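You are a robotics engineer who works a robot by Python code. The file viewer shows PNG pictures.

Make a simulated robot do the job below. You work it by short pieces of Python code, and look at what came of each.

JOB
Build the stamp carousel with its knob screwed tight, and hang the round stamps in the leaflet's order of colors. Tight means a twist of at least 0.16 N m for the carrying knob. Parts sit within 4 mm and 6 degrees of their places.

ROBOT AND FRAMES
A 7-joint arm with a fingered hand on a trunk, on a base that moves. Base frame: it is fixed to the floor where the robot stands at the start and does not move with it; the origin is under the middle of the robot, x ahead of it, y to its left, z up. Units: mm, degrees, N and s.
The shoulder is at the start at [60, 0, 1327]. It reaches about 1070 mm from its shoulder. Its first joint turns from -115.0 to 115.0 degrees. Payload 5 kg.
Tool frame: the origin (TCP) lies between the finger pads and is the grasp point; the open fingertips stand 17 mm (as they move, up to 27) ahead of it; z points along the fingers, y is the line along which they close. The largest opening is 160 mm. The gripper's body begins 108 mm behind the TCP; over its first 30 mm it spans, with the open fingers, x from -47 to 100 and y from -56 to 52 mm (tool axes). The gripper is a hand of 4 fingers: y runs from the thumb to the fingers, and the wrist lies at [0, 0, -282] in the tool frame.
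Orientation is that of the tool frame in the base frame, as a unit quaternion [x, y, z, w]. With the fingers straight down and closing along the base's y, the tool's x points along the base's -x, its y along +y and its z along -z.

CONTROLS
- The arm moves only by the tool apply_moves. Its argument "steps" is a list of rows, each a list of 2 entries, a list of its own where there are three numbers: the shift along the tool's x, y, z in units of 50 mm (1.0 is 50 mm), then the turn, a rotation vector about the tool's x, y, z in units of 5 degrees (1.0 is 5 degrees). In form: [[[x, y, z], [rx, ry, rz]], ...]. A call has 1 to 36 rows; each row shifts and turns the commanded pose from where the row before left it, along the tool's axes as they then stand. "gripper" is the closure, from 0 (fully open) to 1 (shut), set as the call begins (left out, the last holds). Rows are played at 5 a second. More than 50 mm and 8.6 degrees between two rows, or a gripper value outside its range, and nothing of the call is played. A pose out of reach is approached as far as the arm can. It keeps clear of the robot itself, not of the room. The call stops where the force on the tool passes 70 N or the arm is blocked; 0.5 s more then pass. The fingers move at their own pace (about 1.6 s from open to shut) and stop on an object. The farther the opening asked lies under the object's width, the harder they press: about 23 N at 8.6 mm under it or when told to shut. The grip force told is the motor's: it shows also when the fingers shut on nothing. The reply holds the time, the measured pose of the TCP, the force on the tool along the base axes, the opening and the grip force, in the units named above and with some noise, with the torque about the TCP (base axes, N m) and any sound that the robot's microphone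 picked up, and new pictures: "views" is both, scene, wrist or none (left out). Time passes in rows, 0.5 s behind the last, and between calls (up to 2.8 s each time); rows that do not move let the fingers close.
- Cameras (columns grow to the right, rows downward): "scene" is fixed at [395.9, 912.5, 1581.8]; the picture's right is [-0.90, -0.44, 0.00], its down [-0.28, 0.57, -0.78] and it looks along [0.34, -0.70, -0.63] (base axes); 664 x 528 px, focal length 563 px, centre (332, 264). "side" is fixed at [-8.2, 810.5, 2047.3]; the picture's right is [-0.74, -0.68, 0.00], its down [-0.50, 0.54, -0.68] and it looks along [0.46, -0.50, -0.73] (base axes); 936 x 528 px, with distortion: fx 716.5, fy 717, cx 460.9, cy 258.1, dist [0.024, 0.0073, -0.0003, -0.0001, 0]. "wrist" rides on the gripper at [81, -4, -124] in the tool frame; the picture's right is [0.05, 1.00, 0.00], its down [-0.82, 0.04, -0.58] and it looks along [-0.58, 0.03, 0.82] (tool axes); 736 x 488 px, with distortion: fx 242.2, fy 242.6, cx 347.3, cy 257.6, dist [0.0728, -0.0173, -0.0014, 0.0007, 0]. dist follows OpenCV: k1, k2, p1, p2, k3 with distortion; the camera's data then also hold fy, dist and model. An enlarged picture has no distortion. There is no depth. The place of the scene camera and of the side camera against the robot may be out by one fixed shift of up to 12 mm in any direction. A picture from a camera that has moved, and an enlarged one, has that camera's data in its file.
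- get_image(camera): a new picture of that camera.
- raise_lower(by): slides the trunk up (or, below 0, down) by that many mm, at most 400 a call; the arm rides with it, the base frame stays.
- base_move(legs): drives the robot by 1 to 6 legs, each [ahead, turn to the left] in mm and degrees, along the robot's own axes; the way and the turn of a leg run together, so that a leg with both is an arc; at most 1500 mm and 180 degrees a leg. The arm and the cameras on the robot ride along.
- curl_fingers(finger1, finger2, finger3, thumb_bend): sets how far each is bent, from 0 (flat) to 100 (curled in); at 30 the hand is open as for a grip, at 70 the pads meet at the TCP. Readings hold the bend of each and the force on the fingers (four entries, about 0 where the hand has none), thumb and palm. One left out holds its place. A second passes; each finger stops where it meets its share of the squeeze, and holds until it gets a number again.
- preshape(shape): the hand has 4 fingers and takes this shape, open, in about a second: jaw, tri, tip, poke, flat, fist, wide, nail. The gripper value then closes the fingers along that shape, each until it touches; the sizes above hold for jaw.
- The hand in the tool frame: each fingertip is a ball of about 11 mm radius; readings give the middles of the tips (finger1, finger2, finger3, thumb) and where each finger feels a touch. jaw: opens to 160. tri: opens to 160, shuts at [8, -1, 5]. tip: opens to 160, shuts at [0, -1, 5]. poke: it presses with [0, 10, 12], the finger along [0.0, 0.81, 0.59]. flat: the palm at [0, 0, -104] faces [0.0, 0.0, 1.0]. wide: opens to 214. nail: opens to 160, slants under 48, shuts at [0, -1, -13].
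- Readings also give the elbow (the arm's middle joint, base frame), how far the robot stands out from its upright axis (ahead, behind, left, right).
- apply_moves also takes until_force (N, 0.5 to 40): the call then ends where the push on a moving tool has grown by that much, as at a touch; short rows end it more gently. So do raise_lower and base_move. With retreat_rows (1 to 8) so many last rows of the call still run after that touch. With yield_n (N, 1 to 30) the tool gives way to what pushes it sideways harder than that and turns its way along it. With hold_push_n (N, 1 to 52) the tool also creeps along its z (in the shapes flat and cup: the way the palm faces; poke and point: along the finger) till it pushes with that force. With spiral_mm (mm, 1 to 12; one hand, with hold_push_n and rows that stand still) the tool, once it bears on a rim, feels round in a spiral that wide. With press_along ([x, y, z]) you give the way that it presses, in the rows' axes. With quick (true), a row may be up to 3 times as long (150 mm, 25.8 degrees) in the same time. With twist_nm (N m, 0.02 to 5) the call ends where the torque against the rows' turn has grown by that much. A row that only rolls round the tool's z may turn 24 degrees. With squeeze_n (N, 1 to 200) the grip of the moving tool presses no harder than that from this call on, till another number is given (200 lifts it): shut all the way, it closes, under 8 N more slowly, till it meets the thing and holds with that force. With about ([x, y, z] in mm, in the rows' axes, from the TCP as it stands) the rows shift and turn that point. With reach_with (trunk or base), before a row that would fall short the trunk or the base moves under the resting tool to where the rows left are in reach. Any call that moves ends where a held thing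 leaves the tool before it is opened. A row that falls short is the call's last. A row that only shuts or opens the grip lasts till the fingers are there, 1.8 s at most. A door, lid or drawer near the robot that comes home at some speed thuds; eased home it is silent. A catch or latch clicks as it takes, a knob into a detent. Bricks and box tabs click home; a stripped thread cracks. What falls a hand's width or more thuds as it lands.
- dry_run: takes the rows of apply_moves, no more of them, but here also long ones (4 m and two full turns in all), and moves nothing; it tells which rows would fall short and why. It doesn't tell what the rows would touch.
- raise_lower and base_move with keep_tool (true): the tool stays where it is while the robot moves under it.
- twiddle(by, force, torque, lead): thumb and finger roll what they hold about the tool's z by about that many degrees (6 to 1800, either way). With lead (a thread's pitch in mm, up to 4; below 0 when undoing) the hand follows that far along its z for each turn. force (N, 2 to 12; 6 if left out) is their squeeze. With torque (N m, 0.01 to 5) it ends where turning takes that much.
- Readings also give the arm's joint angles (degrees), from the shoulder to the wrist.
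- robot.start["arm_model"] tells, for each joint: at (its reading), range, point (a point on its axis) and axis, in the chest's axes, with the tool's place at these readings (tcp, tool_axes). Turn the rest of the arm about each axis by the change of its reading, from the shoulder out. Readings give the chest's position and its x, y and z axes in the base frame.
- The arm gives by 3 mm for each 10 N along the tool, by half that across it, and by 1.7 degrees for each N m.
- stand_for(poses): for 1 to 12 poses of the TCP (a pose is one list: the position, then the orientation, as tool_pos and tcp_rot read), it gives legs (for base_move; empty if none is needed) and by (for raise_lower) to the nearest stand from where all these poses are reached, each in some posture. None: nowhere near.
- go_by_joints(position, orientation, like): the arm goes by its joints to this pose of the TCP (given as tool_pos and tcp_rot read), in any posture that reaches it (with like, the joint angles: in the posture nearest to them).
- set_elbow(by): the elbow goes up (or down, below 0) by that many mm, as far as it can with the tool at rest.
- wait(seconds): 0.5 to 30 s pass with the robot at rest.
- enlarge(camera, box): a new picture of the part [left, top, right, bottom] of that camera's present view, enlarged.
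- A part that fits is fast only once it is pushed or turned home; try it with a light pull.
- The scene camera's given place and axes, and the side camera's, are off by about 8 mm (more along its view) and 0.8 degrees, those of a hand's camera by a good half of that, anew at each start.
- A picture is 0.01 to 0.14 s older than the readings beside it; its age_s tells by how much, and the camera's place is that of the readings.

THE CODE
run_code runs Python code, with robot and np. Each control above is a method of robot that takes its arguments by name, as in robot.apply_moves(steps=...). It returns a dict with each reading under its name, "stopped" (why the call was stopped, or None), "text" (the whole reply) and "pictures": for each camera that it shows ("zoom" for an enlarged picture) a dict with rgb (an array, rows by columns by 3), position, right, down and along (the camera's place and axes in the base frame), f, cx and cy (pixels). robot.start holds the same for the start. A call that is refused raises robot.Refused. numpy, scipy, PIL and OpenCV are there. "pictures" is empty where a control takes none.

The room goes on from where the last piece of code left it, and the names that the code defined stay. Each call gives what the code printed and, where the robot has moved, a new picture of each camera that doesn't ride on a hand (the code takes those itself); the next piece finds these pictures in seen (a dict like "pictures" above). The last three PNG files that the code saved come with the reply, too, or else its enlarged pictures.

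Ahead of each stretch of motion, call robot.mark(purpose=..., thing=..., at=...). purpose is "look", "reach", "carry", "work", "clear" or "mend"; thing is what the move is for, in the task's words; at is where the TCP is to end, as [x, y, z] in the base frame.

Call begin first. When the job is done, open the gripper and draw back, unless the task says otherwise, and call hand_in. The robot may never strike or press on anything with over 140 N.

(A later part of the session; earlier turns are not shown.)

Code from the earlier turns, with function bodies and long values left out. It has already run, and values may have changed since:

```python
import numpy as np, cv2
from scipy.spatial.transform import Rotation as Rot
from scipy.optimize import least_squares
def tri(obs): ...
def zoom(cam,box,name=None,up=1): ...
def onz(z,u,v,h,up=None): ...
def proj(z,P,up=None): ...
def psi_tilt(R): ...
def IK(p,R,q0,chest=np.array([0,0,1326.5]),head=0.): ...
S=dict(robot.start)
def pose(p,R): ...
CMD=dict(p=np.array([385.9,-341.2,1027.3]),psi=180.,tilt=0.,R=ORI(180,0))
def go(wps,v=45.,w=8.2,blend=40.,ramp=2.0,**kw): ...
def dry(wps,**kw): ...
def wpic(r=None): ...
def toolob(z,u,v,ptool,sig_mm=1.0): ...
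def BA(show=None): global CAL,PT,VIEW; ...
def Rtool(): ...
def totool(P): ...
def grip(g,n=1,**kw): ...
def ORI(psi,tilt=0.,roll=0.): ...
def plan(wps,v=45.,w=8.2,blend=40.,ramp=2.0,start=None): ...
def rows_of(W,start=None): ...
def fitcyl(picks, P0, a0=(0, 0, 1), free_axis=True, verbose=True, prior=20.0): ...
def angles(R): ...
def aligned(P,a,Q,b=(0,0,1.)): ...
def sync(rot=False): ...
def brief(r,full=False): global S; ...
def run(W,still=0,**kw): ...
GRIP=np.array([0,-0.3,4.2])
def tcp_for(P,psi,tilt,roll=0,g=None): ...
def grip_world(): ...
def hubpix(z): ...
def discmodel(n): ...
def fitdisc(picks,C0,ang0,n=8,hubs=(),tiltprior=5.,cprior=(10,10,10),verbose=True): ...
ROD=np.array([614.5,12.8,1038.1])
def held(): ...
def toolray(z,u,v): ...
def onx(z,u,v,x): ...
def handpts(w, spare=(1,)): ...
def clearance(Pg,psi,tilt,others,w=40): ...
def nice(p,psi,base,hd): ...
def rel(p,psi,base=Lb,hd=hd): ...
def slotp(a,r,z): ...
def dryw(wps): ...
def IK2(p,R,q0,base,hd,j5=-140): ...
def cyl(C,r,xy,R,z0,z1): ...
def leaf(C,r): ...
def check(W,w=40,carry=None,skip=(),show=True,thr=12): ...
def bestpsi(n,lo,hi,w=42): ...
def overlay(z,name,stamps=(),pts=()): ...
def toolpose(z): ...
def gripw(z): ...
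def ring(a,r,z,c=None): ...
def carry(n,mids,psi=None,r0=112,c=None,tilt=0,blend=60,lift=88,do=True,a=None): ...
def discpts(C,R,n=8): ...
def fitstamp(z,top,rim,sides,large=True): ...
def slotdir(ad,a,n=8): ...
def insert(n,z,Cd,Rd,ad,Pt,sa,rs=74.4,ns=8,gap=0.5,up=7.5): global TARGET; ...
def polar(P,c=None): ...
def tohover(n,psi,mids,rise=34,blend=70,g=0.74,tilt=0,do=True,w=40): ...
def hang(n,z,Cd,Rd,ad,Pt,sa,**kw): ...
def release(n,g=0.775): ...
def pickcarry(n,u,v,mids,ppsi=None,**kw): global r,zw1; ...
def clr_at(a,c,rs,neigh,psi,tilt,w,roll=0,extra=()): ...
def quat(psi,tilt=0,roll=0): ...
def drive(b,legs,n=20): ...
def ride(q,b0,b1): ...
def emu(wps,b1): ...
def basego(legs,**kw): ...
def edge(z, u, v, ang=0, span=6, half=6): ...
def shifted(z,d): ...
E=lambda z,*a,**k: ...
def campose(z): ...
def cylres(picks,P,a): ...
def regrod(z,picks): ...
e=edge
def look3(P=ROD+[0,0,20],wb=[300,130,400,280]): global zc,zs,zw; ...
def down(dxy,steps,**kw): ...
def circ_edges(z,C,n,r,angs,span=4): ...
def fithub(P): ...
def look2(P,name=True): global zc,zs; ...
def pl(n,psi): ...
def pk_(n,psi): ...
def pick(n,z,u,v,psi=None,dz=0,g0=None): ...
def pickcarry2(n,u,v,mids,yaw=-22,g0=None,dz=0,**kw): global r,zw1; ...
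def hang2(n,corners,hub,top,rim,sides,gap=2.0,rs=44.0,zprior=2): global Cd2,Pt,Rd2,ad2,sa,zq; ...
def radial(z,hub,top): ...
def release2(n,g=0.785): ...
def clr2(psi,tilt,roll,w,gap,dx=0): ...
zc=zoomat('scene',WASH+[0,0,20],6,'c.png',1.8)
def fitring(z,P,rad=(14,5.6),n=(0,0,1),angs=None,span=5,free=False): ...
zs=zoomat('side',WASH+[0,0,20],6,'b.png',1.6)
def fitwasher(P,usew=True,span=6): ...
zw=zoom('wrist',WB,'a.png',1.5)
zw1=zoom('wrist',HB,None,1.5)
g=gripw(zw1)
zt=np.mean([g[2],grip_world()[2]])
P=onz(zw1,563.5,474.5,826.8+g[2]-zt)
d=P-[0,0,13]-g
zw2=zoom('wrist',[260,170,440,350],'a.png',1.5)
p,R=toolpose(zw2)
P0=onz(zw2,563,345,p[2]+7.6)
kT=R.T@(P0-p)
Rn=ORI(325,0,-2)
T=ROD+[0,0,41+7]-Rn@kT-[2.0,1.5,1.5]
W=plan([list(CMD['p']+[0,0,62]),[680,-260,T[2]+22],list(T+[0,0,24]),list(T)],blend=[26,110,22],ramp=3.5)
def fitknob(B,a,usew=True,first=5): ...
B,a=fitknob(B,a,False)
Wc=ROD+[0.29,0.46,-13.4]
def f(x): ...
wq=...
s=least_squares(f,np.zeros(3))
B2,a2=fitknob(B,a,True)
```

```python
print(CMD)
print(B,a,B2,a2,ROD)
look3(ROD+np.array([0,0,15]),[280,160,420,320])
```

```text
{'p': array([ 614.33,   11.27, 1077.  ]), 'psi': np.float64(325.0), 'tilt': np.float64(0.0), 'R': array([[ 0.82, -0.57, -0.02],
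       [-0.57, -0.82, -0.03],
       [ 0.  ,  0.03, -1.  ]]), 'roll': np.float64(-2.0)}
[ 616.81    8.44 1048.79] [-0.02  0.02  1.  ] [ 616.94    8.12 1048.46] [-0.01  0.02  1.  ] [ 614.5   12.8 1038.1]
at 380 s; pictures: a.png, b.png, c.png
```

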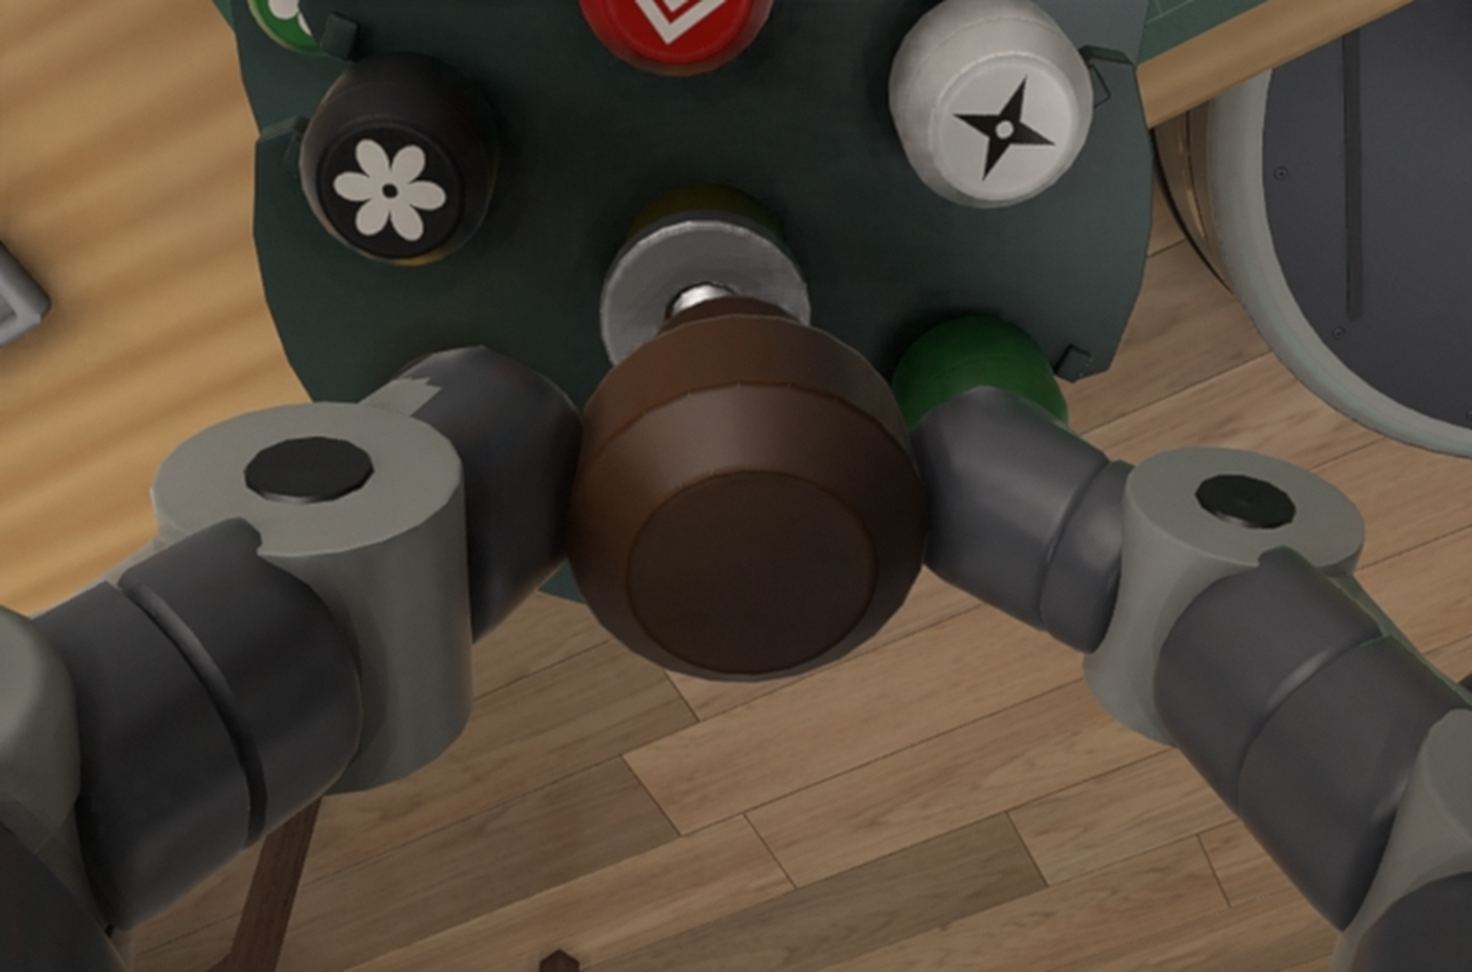

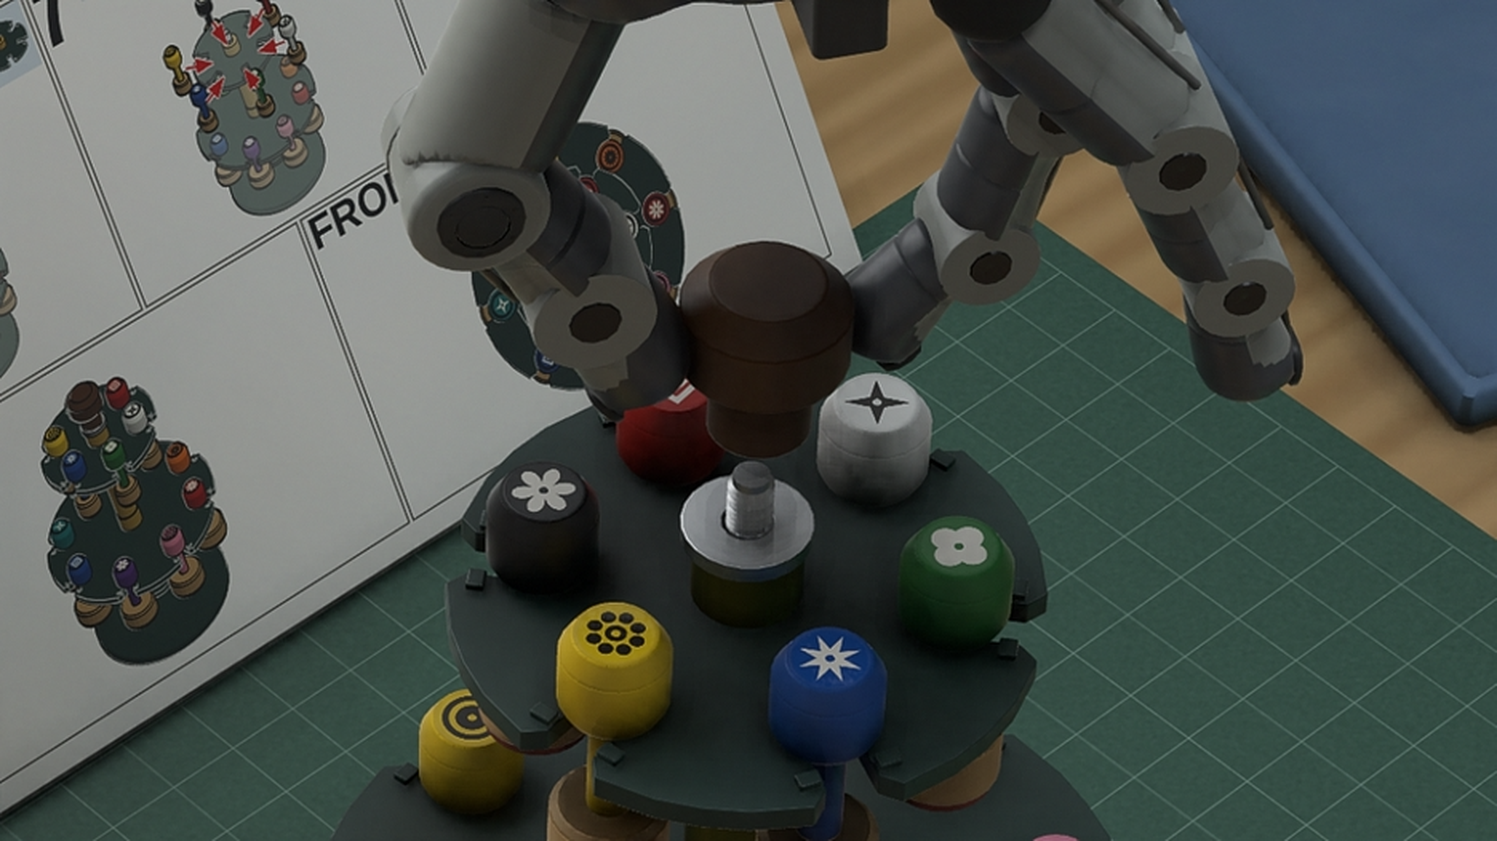

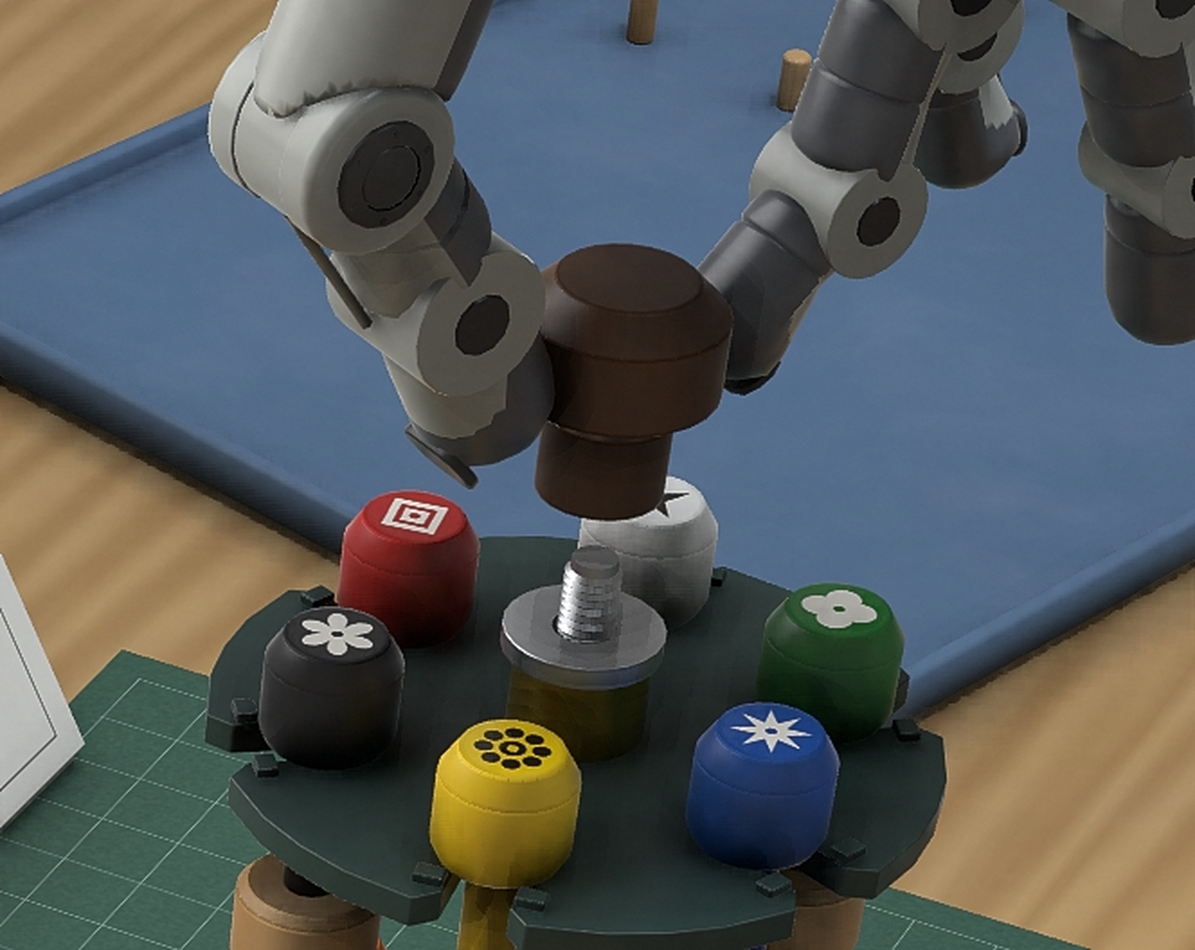

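```python
Rm=Rot.from_quat(S['tcp_rot']).as_matrix(); print('tool up lean',np.degrees(-Rm[:2,2]))
B,a=fitknob(B,a,False)
d=ROD+[0,0,2.0]-B; print(d)
tgt=CMD['p']+d
robot.mark(purpose='carry',thing='brown knob',at=[float(x) for x in tgt])
r=down(d[:2],[-d[2]*0.4,-d[2]*0.8,-d[2]],still=1)
look3(ROD+np.array([0,0,15]),[280,160,420,320])
B,a=fitknob(B+d,a,False)
```

```text
tool up lean [1.36 1.25]
Traceback (most recent call last):
  File "code115", line 4, in <lambda>
    f=lambda t:proj(z,C+r*(np.cos(t)*e1+np.sin(t)*e2))
               ~~~~^^^^^^^^^^^^^^^^^^^^^^^^^^^^^^^^^^^
  File "code8", line 17, in proj
    up=up or z['up']; p,R=campose(z); q=(np.atleast_2d(P)-p)@R
                          ~~~~~~~^^^
  File "code105", line 3, in campose
    p,R=campose0(z); return p+z.get('dpos',0),R
        ~~~~~~~~^^^
  File "code8", line 9, in campose
    def campose(z): return corr(z['cam'],np.array(z['position'],float),ortho(Rm(z)))
                                                                             ~~^^^
TypeError: 'numpy.ndarray' object is not callable
at 380 s; pictures: none, as the robot has not moved
```

```python
def Rm(z): return np.array([z['right'],z['down'],z['along']],float).T
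print(proj(zs,ROD),proj(zc,ROD))
B,a=fitknob(B,a,False)
```

```text
[751.32 474.15] [595.08 557.25]
stem end - ROD [ 2.38 -4.51 10.65] lean [-1.12  1.46] res [-0.3 -0.2 -0.2 -0.2 -0.2 -0.1 -0.1 -0.   0.5  0.4  0.3  0.5  0.  -0.   0.1  0.3  0.3 -0.2 -0.3 -0.4 -0.2  0.1  0.2  0.2 -0.4  0.5 -0.2 -0.2 -0.2
 -0.4  0.3  0.3  0.4 -0.2 -0.1  0.1  0.3  0.5  0.3  0.5  0.1  0.1]
at 380 s; pictures: none, as the robot has not moved
```

```python
dd_=ROD+[0,0,2.0]-B; print(dd_)
tgt=CMD['p']+dd_
robot.mark(purpose='carry',thing='brown knob',at=[float(x) for x in tgt])
r=down(dd_[:2],[-dd_[2]*0.5,-dd_[2]*0.85,-dd_[2]],still=1)
look3(ROD+np.array([0,0,15]),[280,160,420,320])
B,a=fitknob(B+dd_,a,False)
```

```text
[-2.38  4.51 -8.65]
t 380.4 stop - pos [613.7, 16.2, 1072.5] d [1.75 0.42 4.15] drot [ 0.35  0.1  -0.03] F [0.4, -0.5, -0.7] T [0.03, -0.01, 0.0] w 31.5 gf 12.6
   q [5.0, 40.9, -50.7, 71.9, -119.6, -99.0, -4.7] chest [108.3, -427.9, 1108.3] ff [0.0, 10.0, 0.1, 0.1, 10.2, 0.0] tips [[30.1, 97.5, 3.3], [-0.4, 26.4, 6.3], [-29.7, 93.9, 3.7], [0.0, -27.0, 3.9]]
    {'touch': [None, [-1.5, 18.9, 6.2], None, [-0.8, -17.0, 4.3]]}
stem end - ROD [0.26 0.4  2.99] lean [-1.35  1.62] res [-0.3 -0.4 -0.3 -0.2 -0.2 -0.  -0.  -0.1  0.1  0.2  0.5  0.5 -0.1 -0.1  0.1  0.4  0.4 -0.1 -0.4 -0.5 -0.3  0.1  0.2  0.1  0.1 -0.1 -0.1  0.1 -0.1
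 -0.3  0.2  0.4  0.4 -0.2 -0.2 -0.   0.3  0.5  0.2  0.5  0.1  0.1]
at 380 s; pictures: scene, side, a.png, b.png, c.png
```

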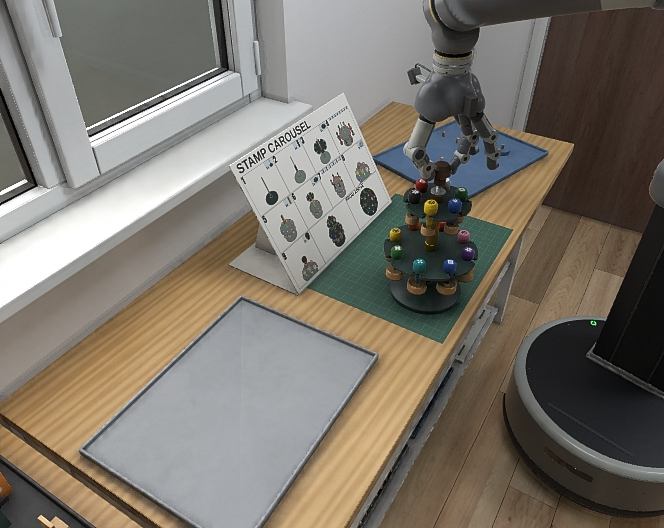

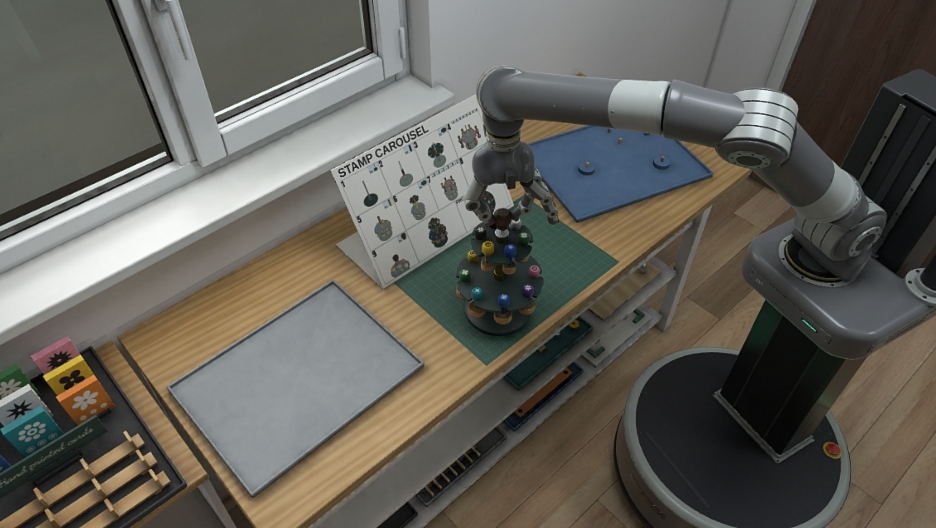

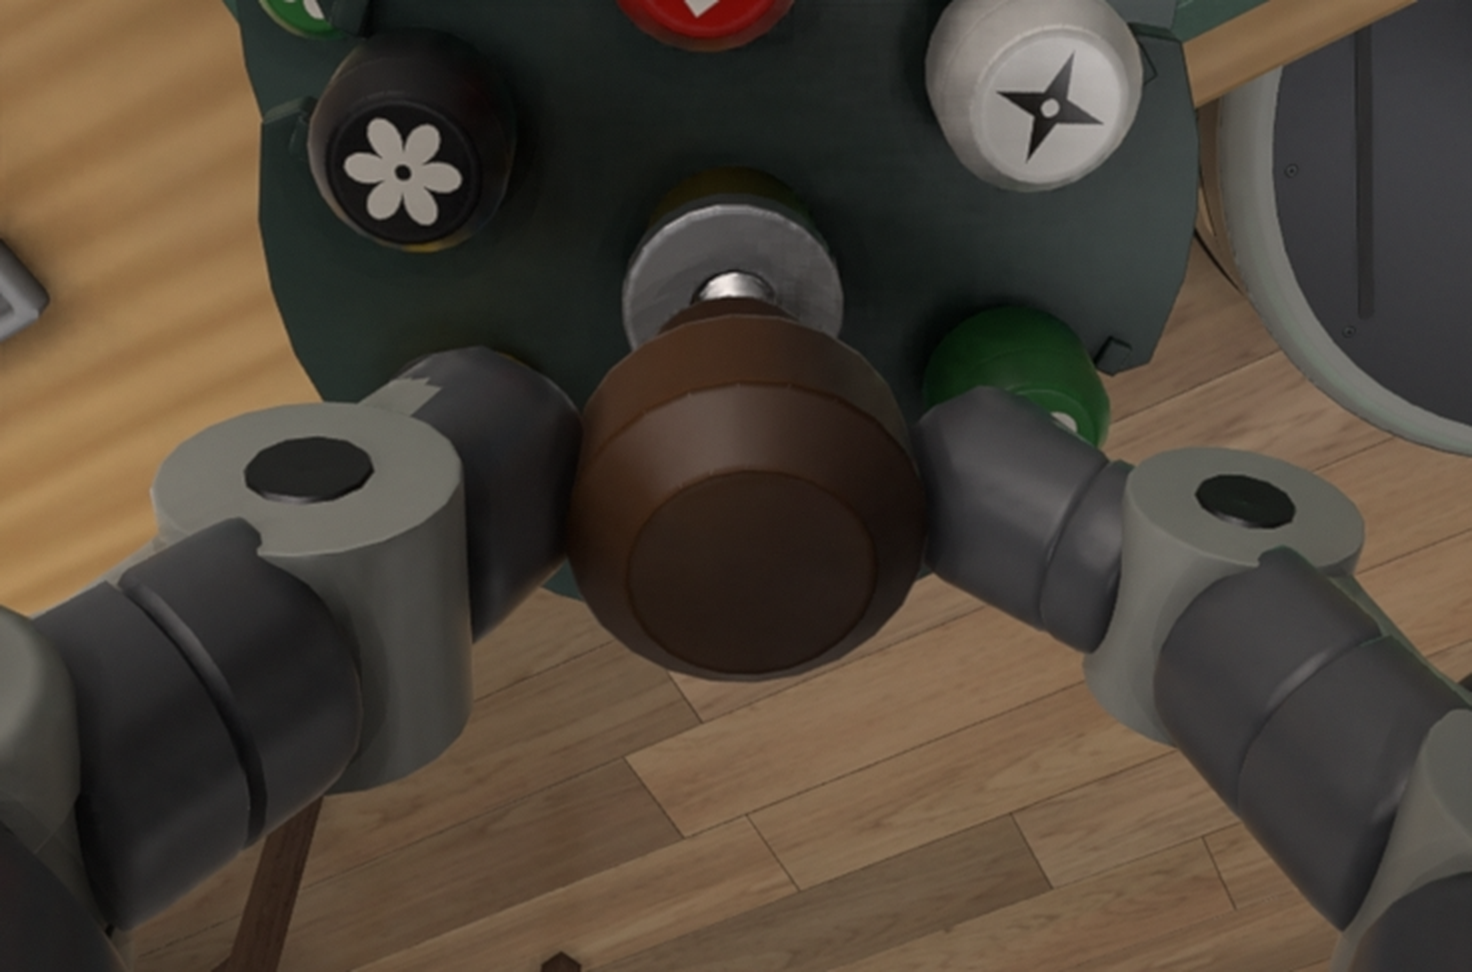

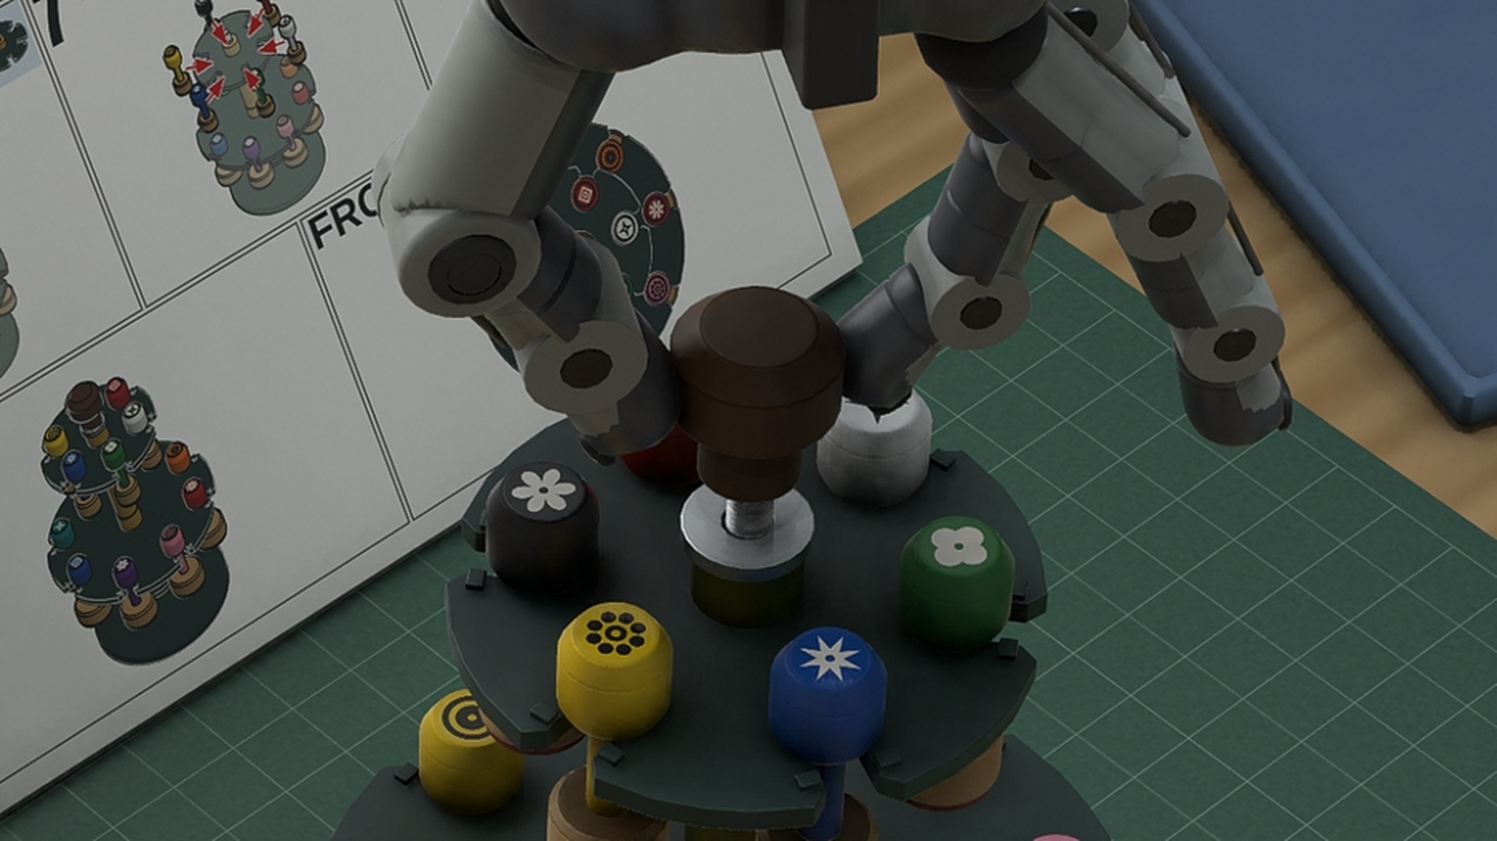

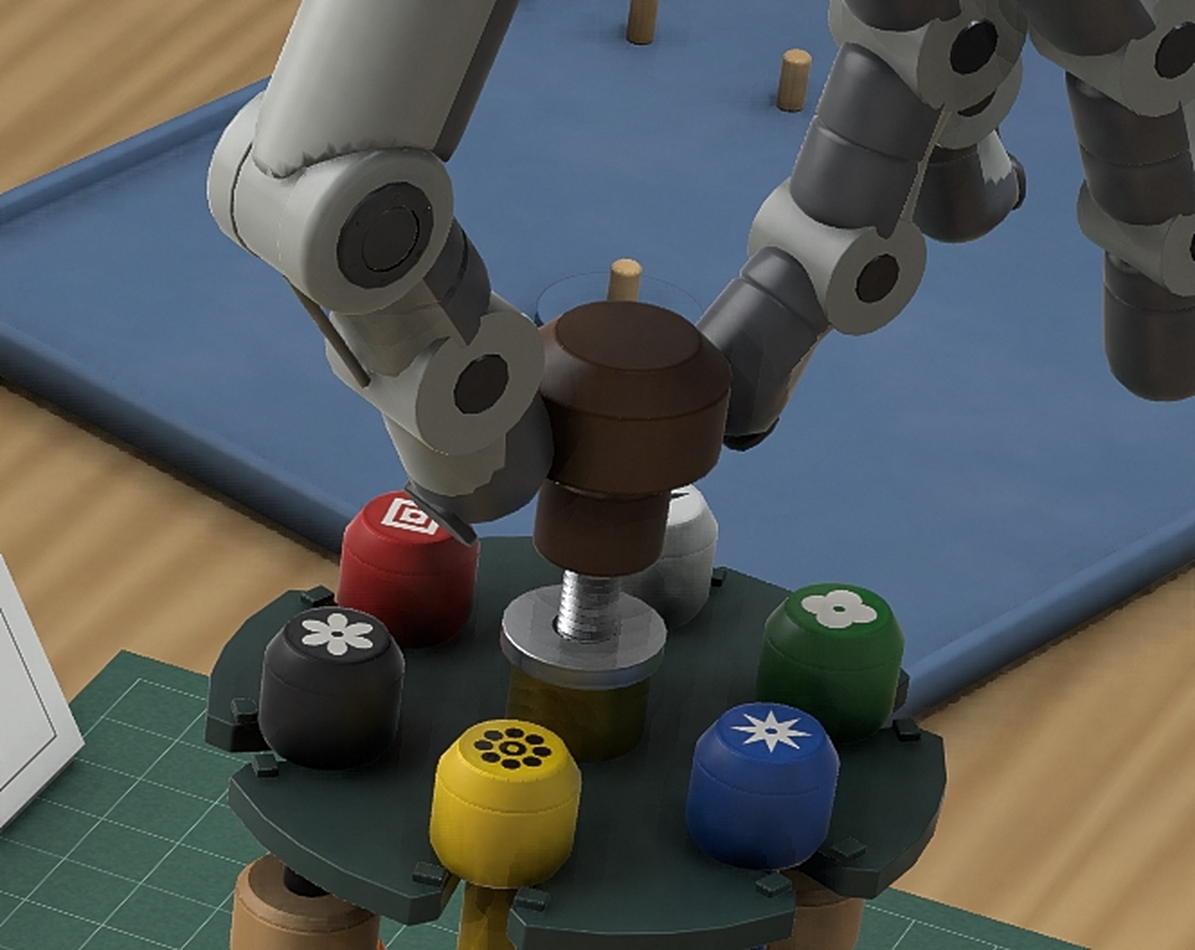

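```python
up_=np.array([0,0,1.])
# washer outer rim in the fixed cameras
W0=ROD+[0,0,-13.4]; rw=13.7
for it in range(3):
    pk=[]
    for z,b in ((zc,104),(zs,128)):
        pk+=[(z,*q,'rim',rw,0) for q in circ_edges(z,W0,up_,rw,np.r_[np.arange(b-120,b-59,15),np.arange(b+60,b+121,15)],span=4)]
        pk+=[(z,*q,'rim',rw,0) for q in circ_edges(z,W0,up_,rw,np.arange(b-45,b+46,15),span=3)]
    def f(x):
        return np.r_[cylres([(p[0],p[1],p[2],'rim',x[2],0) for p in pk],np.r_[x[:2],W0[2]],up_)]
    s=least_squares(f,np.r_[W0[:2],rw],loss='soft_l1',f_scale=0.2); W0=np.r_[s.x[:2],W0[2]]; rw=s.x[2]
print('washer',W0-ROD,rw,np.round(s.fun,1))
zw['dpos']=np.zeros(3)
th=np.radians(np.arange(0,360,15))
ring=lambda C,r:[C+r*np.array([np.cos(t),np.sin(t),0]) for t in th]
print(proj(zw,W0),proj(zw,B),proj(zw,B+a*41))
overlay(zw,'a.png',pts=ring(W0,rw)+ring(B,10.8)+ring(B+a*41,11.7))
overlay(zs,'b.png',pts=ring(W0,rw)+ring(B,10.8)+ring(B+a*41,11.7))
overlay(zc,'c.png',pts=ring(W0,rw)+ring(B,10.8)+ring(B+a*41,11.7))
```

```text
washer [  0.01   0.66 -13.4 ] 13.98886801656322 [ 0.  -0.  -0.   0.1  0.2 -0.  -0.1 -0.1 -0.1 -0.1  0.2  0.2  0.1  0.1  0.1 -0.1  0.  -0.  -0.1 -0.1 -0.  -0.1  0.1  0.1  0.   0.   0.1 -0.1 -0.1
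 -0.   0.  -0.   0.   0. ]
[757.09 293.31] [764.97 349.05] [783.33 555.46]
at 380 s; pictures: a.png, b.png, c.png
```

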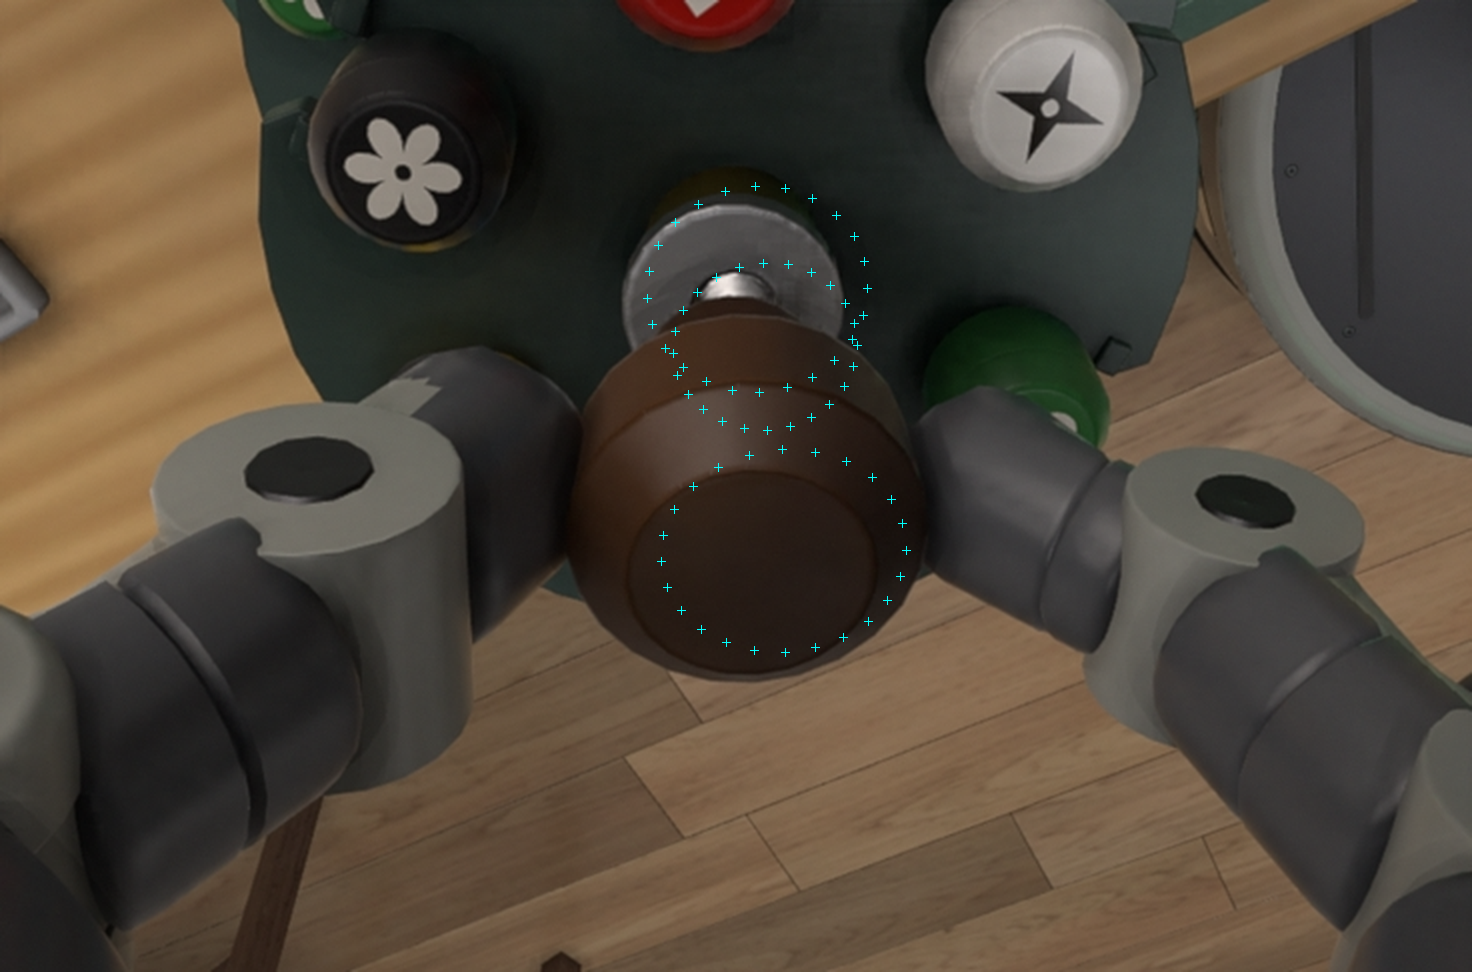

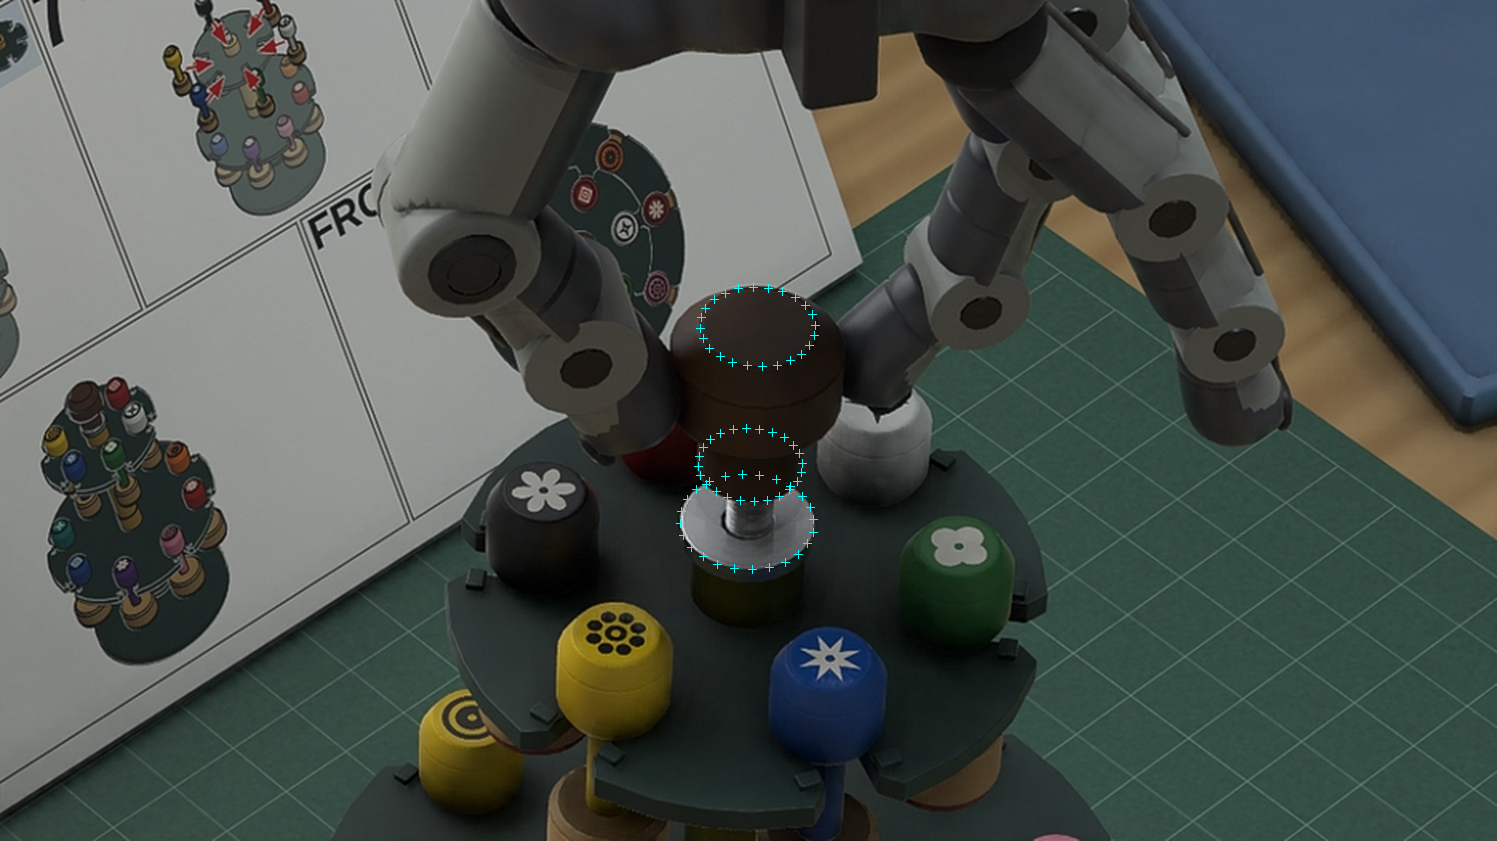

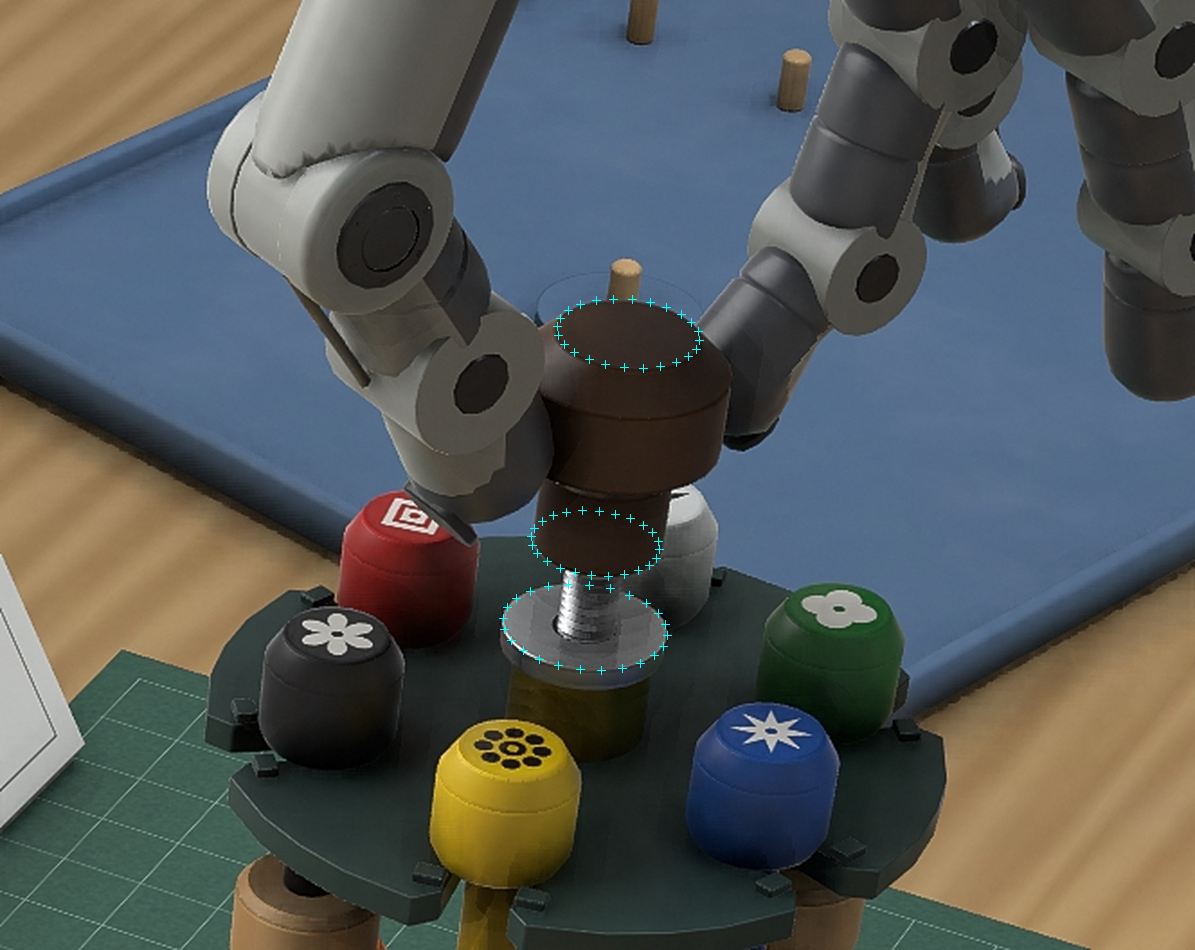

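```python
def regw(z,W0,guess_px):
    z['dpos']=np.zeros(3)
    P=onz(z,*guess_px,W0[2]); z['dpos']=np.r_[(W0-P)[:2],0]
    for it in range(3):
        pk=[(z,*q,'rim',14.0,0) for q in circ_edges(z,W0,up_,14.0,np.arange(325-90,325+91,12),span=5 if it==0 else 3)]
        def f(x):
            z['dpos']=x; return np.r_[cylres(pk,W0,up_),x*0.03]
        s=least_squares(f,z['dpos'].copy(),loss='soft_l1',f_scale=0.2); z['dpos']=s.x
    print('dpos',s.x,np.round(s.fun[:-3],2))
regw(zw,W0,(733,312))
def side_edges(z,B,a,r,ss,span=4):
    out=[]; p,_=campose(z)
    for s_ in ss:
        C=B+a*s_; n=np.cross(C-p,a); n/=np.linalg.norm(n)
        for sg in (1,-1):
            u=proj(z,C+sg*r*n); d=proj(z,C+sg*r*n+a)-u
            out.append(edge(z,*u,np.degrees(np.arctan2(d[1],d[0]))+90,span=span,half=1.5))
    return out
def fitknob2(B,a,usew=True):
    for it in range(3):
        sp=5 if it==0 else 3; pk=[]; Tp=B+a*41
        for z,b in ((zc,104),(zs,128)):
            pk+=[(z,*q,'rim',10.8,0.0) for q in circ_edges(z,B,a,10.8,np.arange(b-80,b+81,20),span=sp)]
            pk+=[(z,*q,'rim',11.7,41) for q in circ_edges(z,Tp,a,11.7,np.arange(0,360,30),span=sp)]
        pk+=[(zc,*q,'side',10.8,0) for q in side_edges(zc,B,a,10.8,[2,4,6,8],sp)]
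        if usew:
            pk+=[(zw,*q,'rim',11.7,41) for q in circ_edges(zw,Tp,a,11.7,np.arange(0,360,30),span=sp+3)]
            pk+=[(zw,*q,'rim',10.8,0) for q in circ_edges(zw,B,a,10.8,np.arange(325-40,325+41,10),span=sp+8 if it==0 else sp)]
        B,a=fitcyl(pk,B,a0=a,verbose=False)
    print('stem end - ROD',B-ROD,'lean',np.degrees(a[:2]),'res',np.round(cylres(pk,B,a),1)); return B,a
B3,a3=fitknob2(B+[-0.5,0.3,-0.6],a,True)
B4,a4=fitknob2(B,a,False)
overlay(zw,'a.png',pts=ring(W0,rw)+ring(B3,10.8)+ring(B3+a3*41,11.7))
```

```text
dpos [-0.15 -3.72 -1.28] [-0.    0.07  0.1  -0.05 -0.09 -0.11 -0.02 -0.02  0.05  0.05  0.05  0.05  0.03 -0.17  0.15 -0.11]
stem end - ROD [-0.36  1.11  3.23] lean [-0.38  0.63] res [-0.2 -0.3 -0.2 -0.2 -0.2 -0.2 -0.2 -0.3 -0.2 -0.2  0.4  0.5  0.2  0.3  0.4  0.4  0.  -0.4 -0.5 -0.5 -0.5  0.2 -0.4 -0.2 -0.3 -0.4 -0.4 -0.1 -0.2
 -0.3  0.5  0.   0.2 -0.1 -0.   0.2  0.3  0.3  0.6  0.3 -0.1 -0.2  0.   0.1  0.1  0.1  0.1  0.2  0.2  0.1  0.5  0.3  0.4  0.2 -0.1  0.6 -0.1  0.1
  0.5  0.4  0.3  0.5 -0.1 -0.3 -0.2 -0.3 -0.3 -0.3 -0.3  0.3 -0.1]
stem end - ROD [-0.03  0.55  2.99] lean [-0.82  1.21] res [-0.3 -0.3 -0.2 -0.2 -0.2 -0.2 -0.2 -0.2 -0.  -0.1  0.4  0.4 -0.1 -0.   0.1  0.2  0.2 -0.3 -0.5 -0.5 -0.5  0.4  0.3  0.  -0.  -0.2 -0.2 -0.  -0.2
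 -0.3  0.6  0.1  0.2 -0.2 -0.2 -0.   0.2  0.2  0.6  0.2 -0.1 -0.1  0.2 -0.1  0.3 -0.   0.3  0.   0.3  0.5]
at 380 s; pictures: a.png
```

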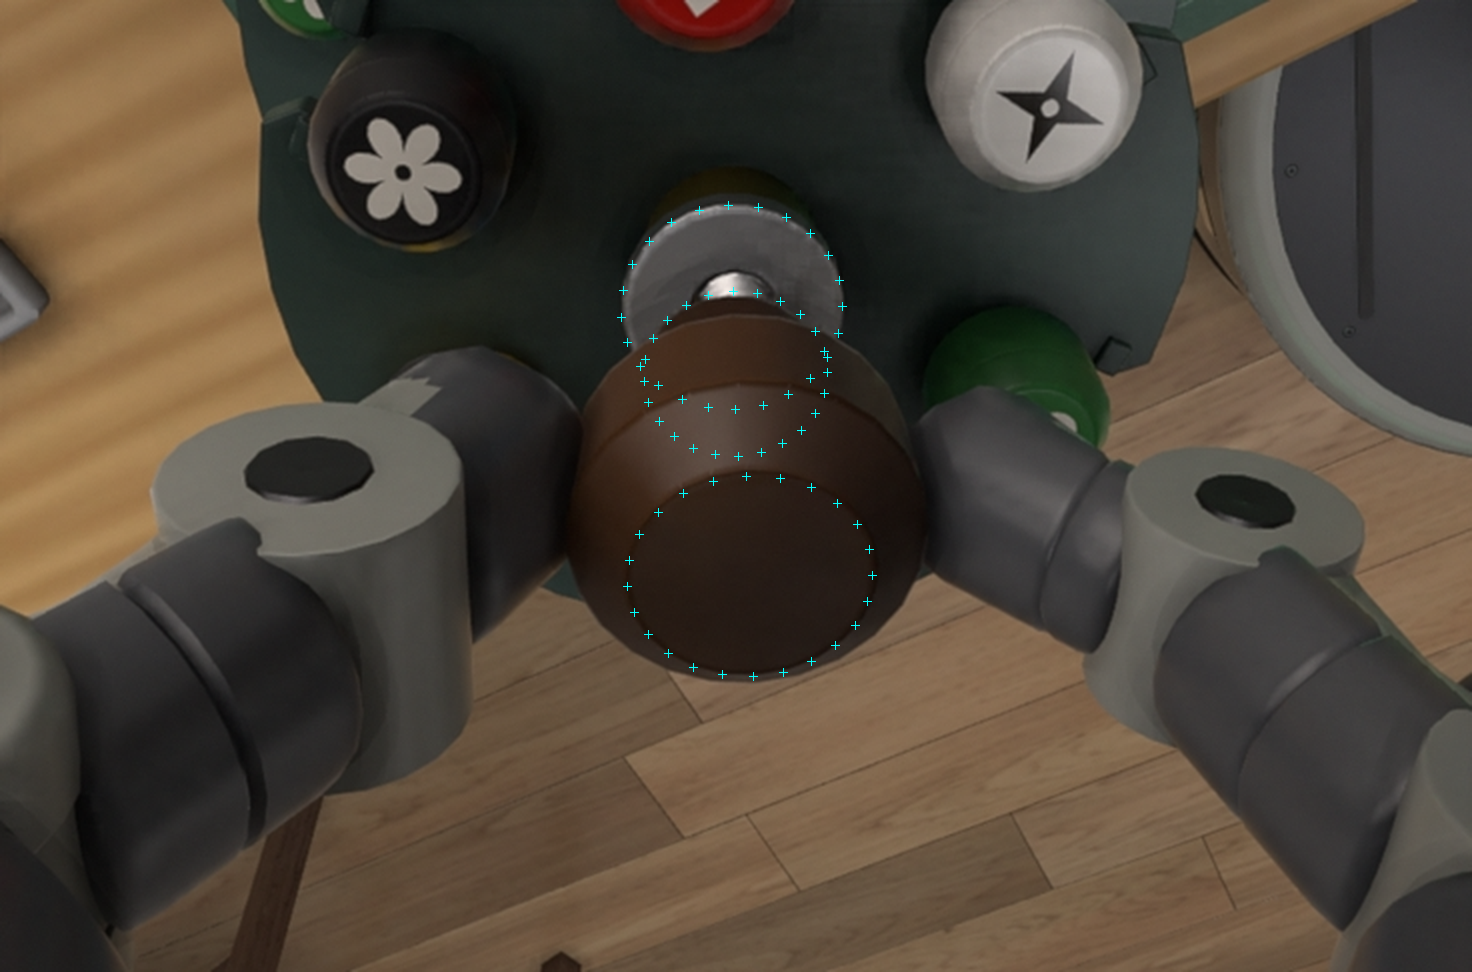

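```python
tgt=CMD['p']+[0.2,-0.6,-6.5]
robot.mark(purpose='carry',thing='brown knob',at=[float(x) for x in tgt])
r=down(np.array([0.2,-0.6]),[1.5,3,4.2,5.2,6.2,7.0,7.8],still=0,until_force=2.5)
print(r['text'][:600])
look3(ROD+np.array([0,0,15]),[280,160,420,320])
regw(zw,W0,(733,300))
B3,a3=fitknob2(B3+(np.array(r['tool_pos'])-[613.7,16.2,1072.5]),a3,True)
```

```text
t 382.2 stop - pos [614.4, 14.1, 1066.4] d [ 2.25 -1.08  5.85] drot [ 0.35  0.1  -0.03] F [0.4, 0.6, 1.2] T [0.04, 0.03, 0.0] w 31.5 gf 12.1
   q [4.6, 41.0, -50.9, 73.0, -119.9, -97.7, -5.7] chest [108.4, -427.9, 1108.3] ff [0.1, 10.0, 0.1, 0.0, 10.5, 0.1] tips [[30.1, 97.5, 3.3], [-0.4, 26.4, 6.3], [-29.7, 93.9, 3.7], [0.0, -27.0, 3.9]]
    {'touch': [None, [-1.0, 18.8, 4.9], None, [-0.4, -16.5, 3.8]]}
time_s: 382.2
tool_pos: [614.4, 14.1, 1066.4]
tcp_rot: [0.954, -0.301, -0.007, 0.014]
ft_force: [0.4, 0.6, 1.2]
torque: [0.04, 0.03, 0.0]
gripper_width: 31.5
gripper_force: 12.1
shape: tip
bend: [24.0, 62.0, 28.0, 63.0]
finger forces: [0.1, 10.0, 0.1, 0.0, 10.5, 0.1]
fingertips: [[30.1, 97.5, 3.3], [-0.4, 26.4, 6.3], [-29.7, 93.9, 3.7], [0.0, -27.0, 3.9]]
touch: [-, [-1.0, 18.8, 4.9], -, [-0.4, -16.5, 3.8]]
joint angles: [4.6, 41.0, -50.9, 73.0, -119.9, -97.7, -5.7]
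elbow: [256.1, -126.1, 1383.5]
joints allow a turn about the tool's z of: [180.0, -180.0]
trunk travel left (down, up): [-716.0, 
dpos [-4.33  0.82  1.51] [ 0.11 -0.22  0.02  0.25 -0.43  0.15 -0.27 -0.4   0.18  0.21  0.3   0.04 -0.11 -0.33 -0.09  0.14]
stem end - ROD [-0.53 -0.41 -4.07] lean [ 0.24 -0.57] res [-0.3 -0.2  0.1  0.2  0.1  0.1  0.1  0.1  0.2 -0.1 -0.3  0.4  0.3 -0.6 -0.5  0.   0.3 -0.3  0.4  0.8  0.8  0.2  0.3  0.3  0.2  0.2  0.2  0.2  0.2
 -0.2 -0.2 -0.3  0.6 -0.3  0.3 -0.7  0.1  0.2 -0.4 -0.4 -0.3 -0.2 -0.  -0.2  0.1 -0.2  0.1  0.7  0.2 -0.   0.1 -0.   0.2  0.2  0.1  0.5  0.4  0.4
  0.3  0.3 -0.   0.1 -0.1  0.1  0.3  0.5  0.2  0.5  0.4 -0.2 -0.2]
at 382 s; pictures: scene, side, a.png, b.png, c.png
```

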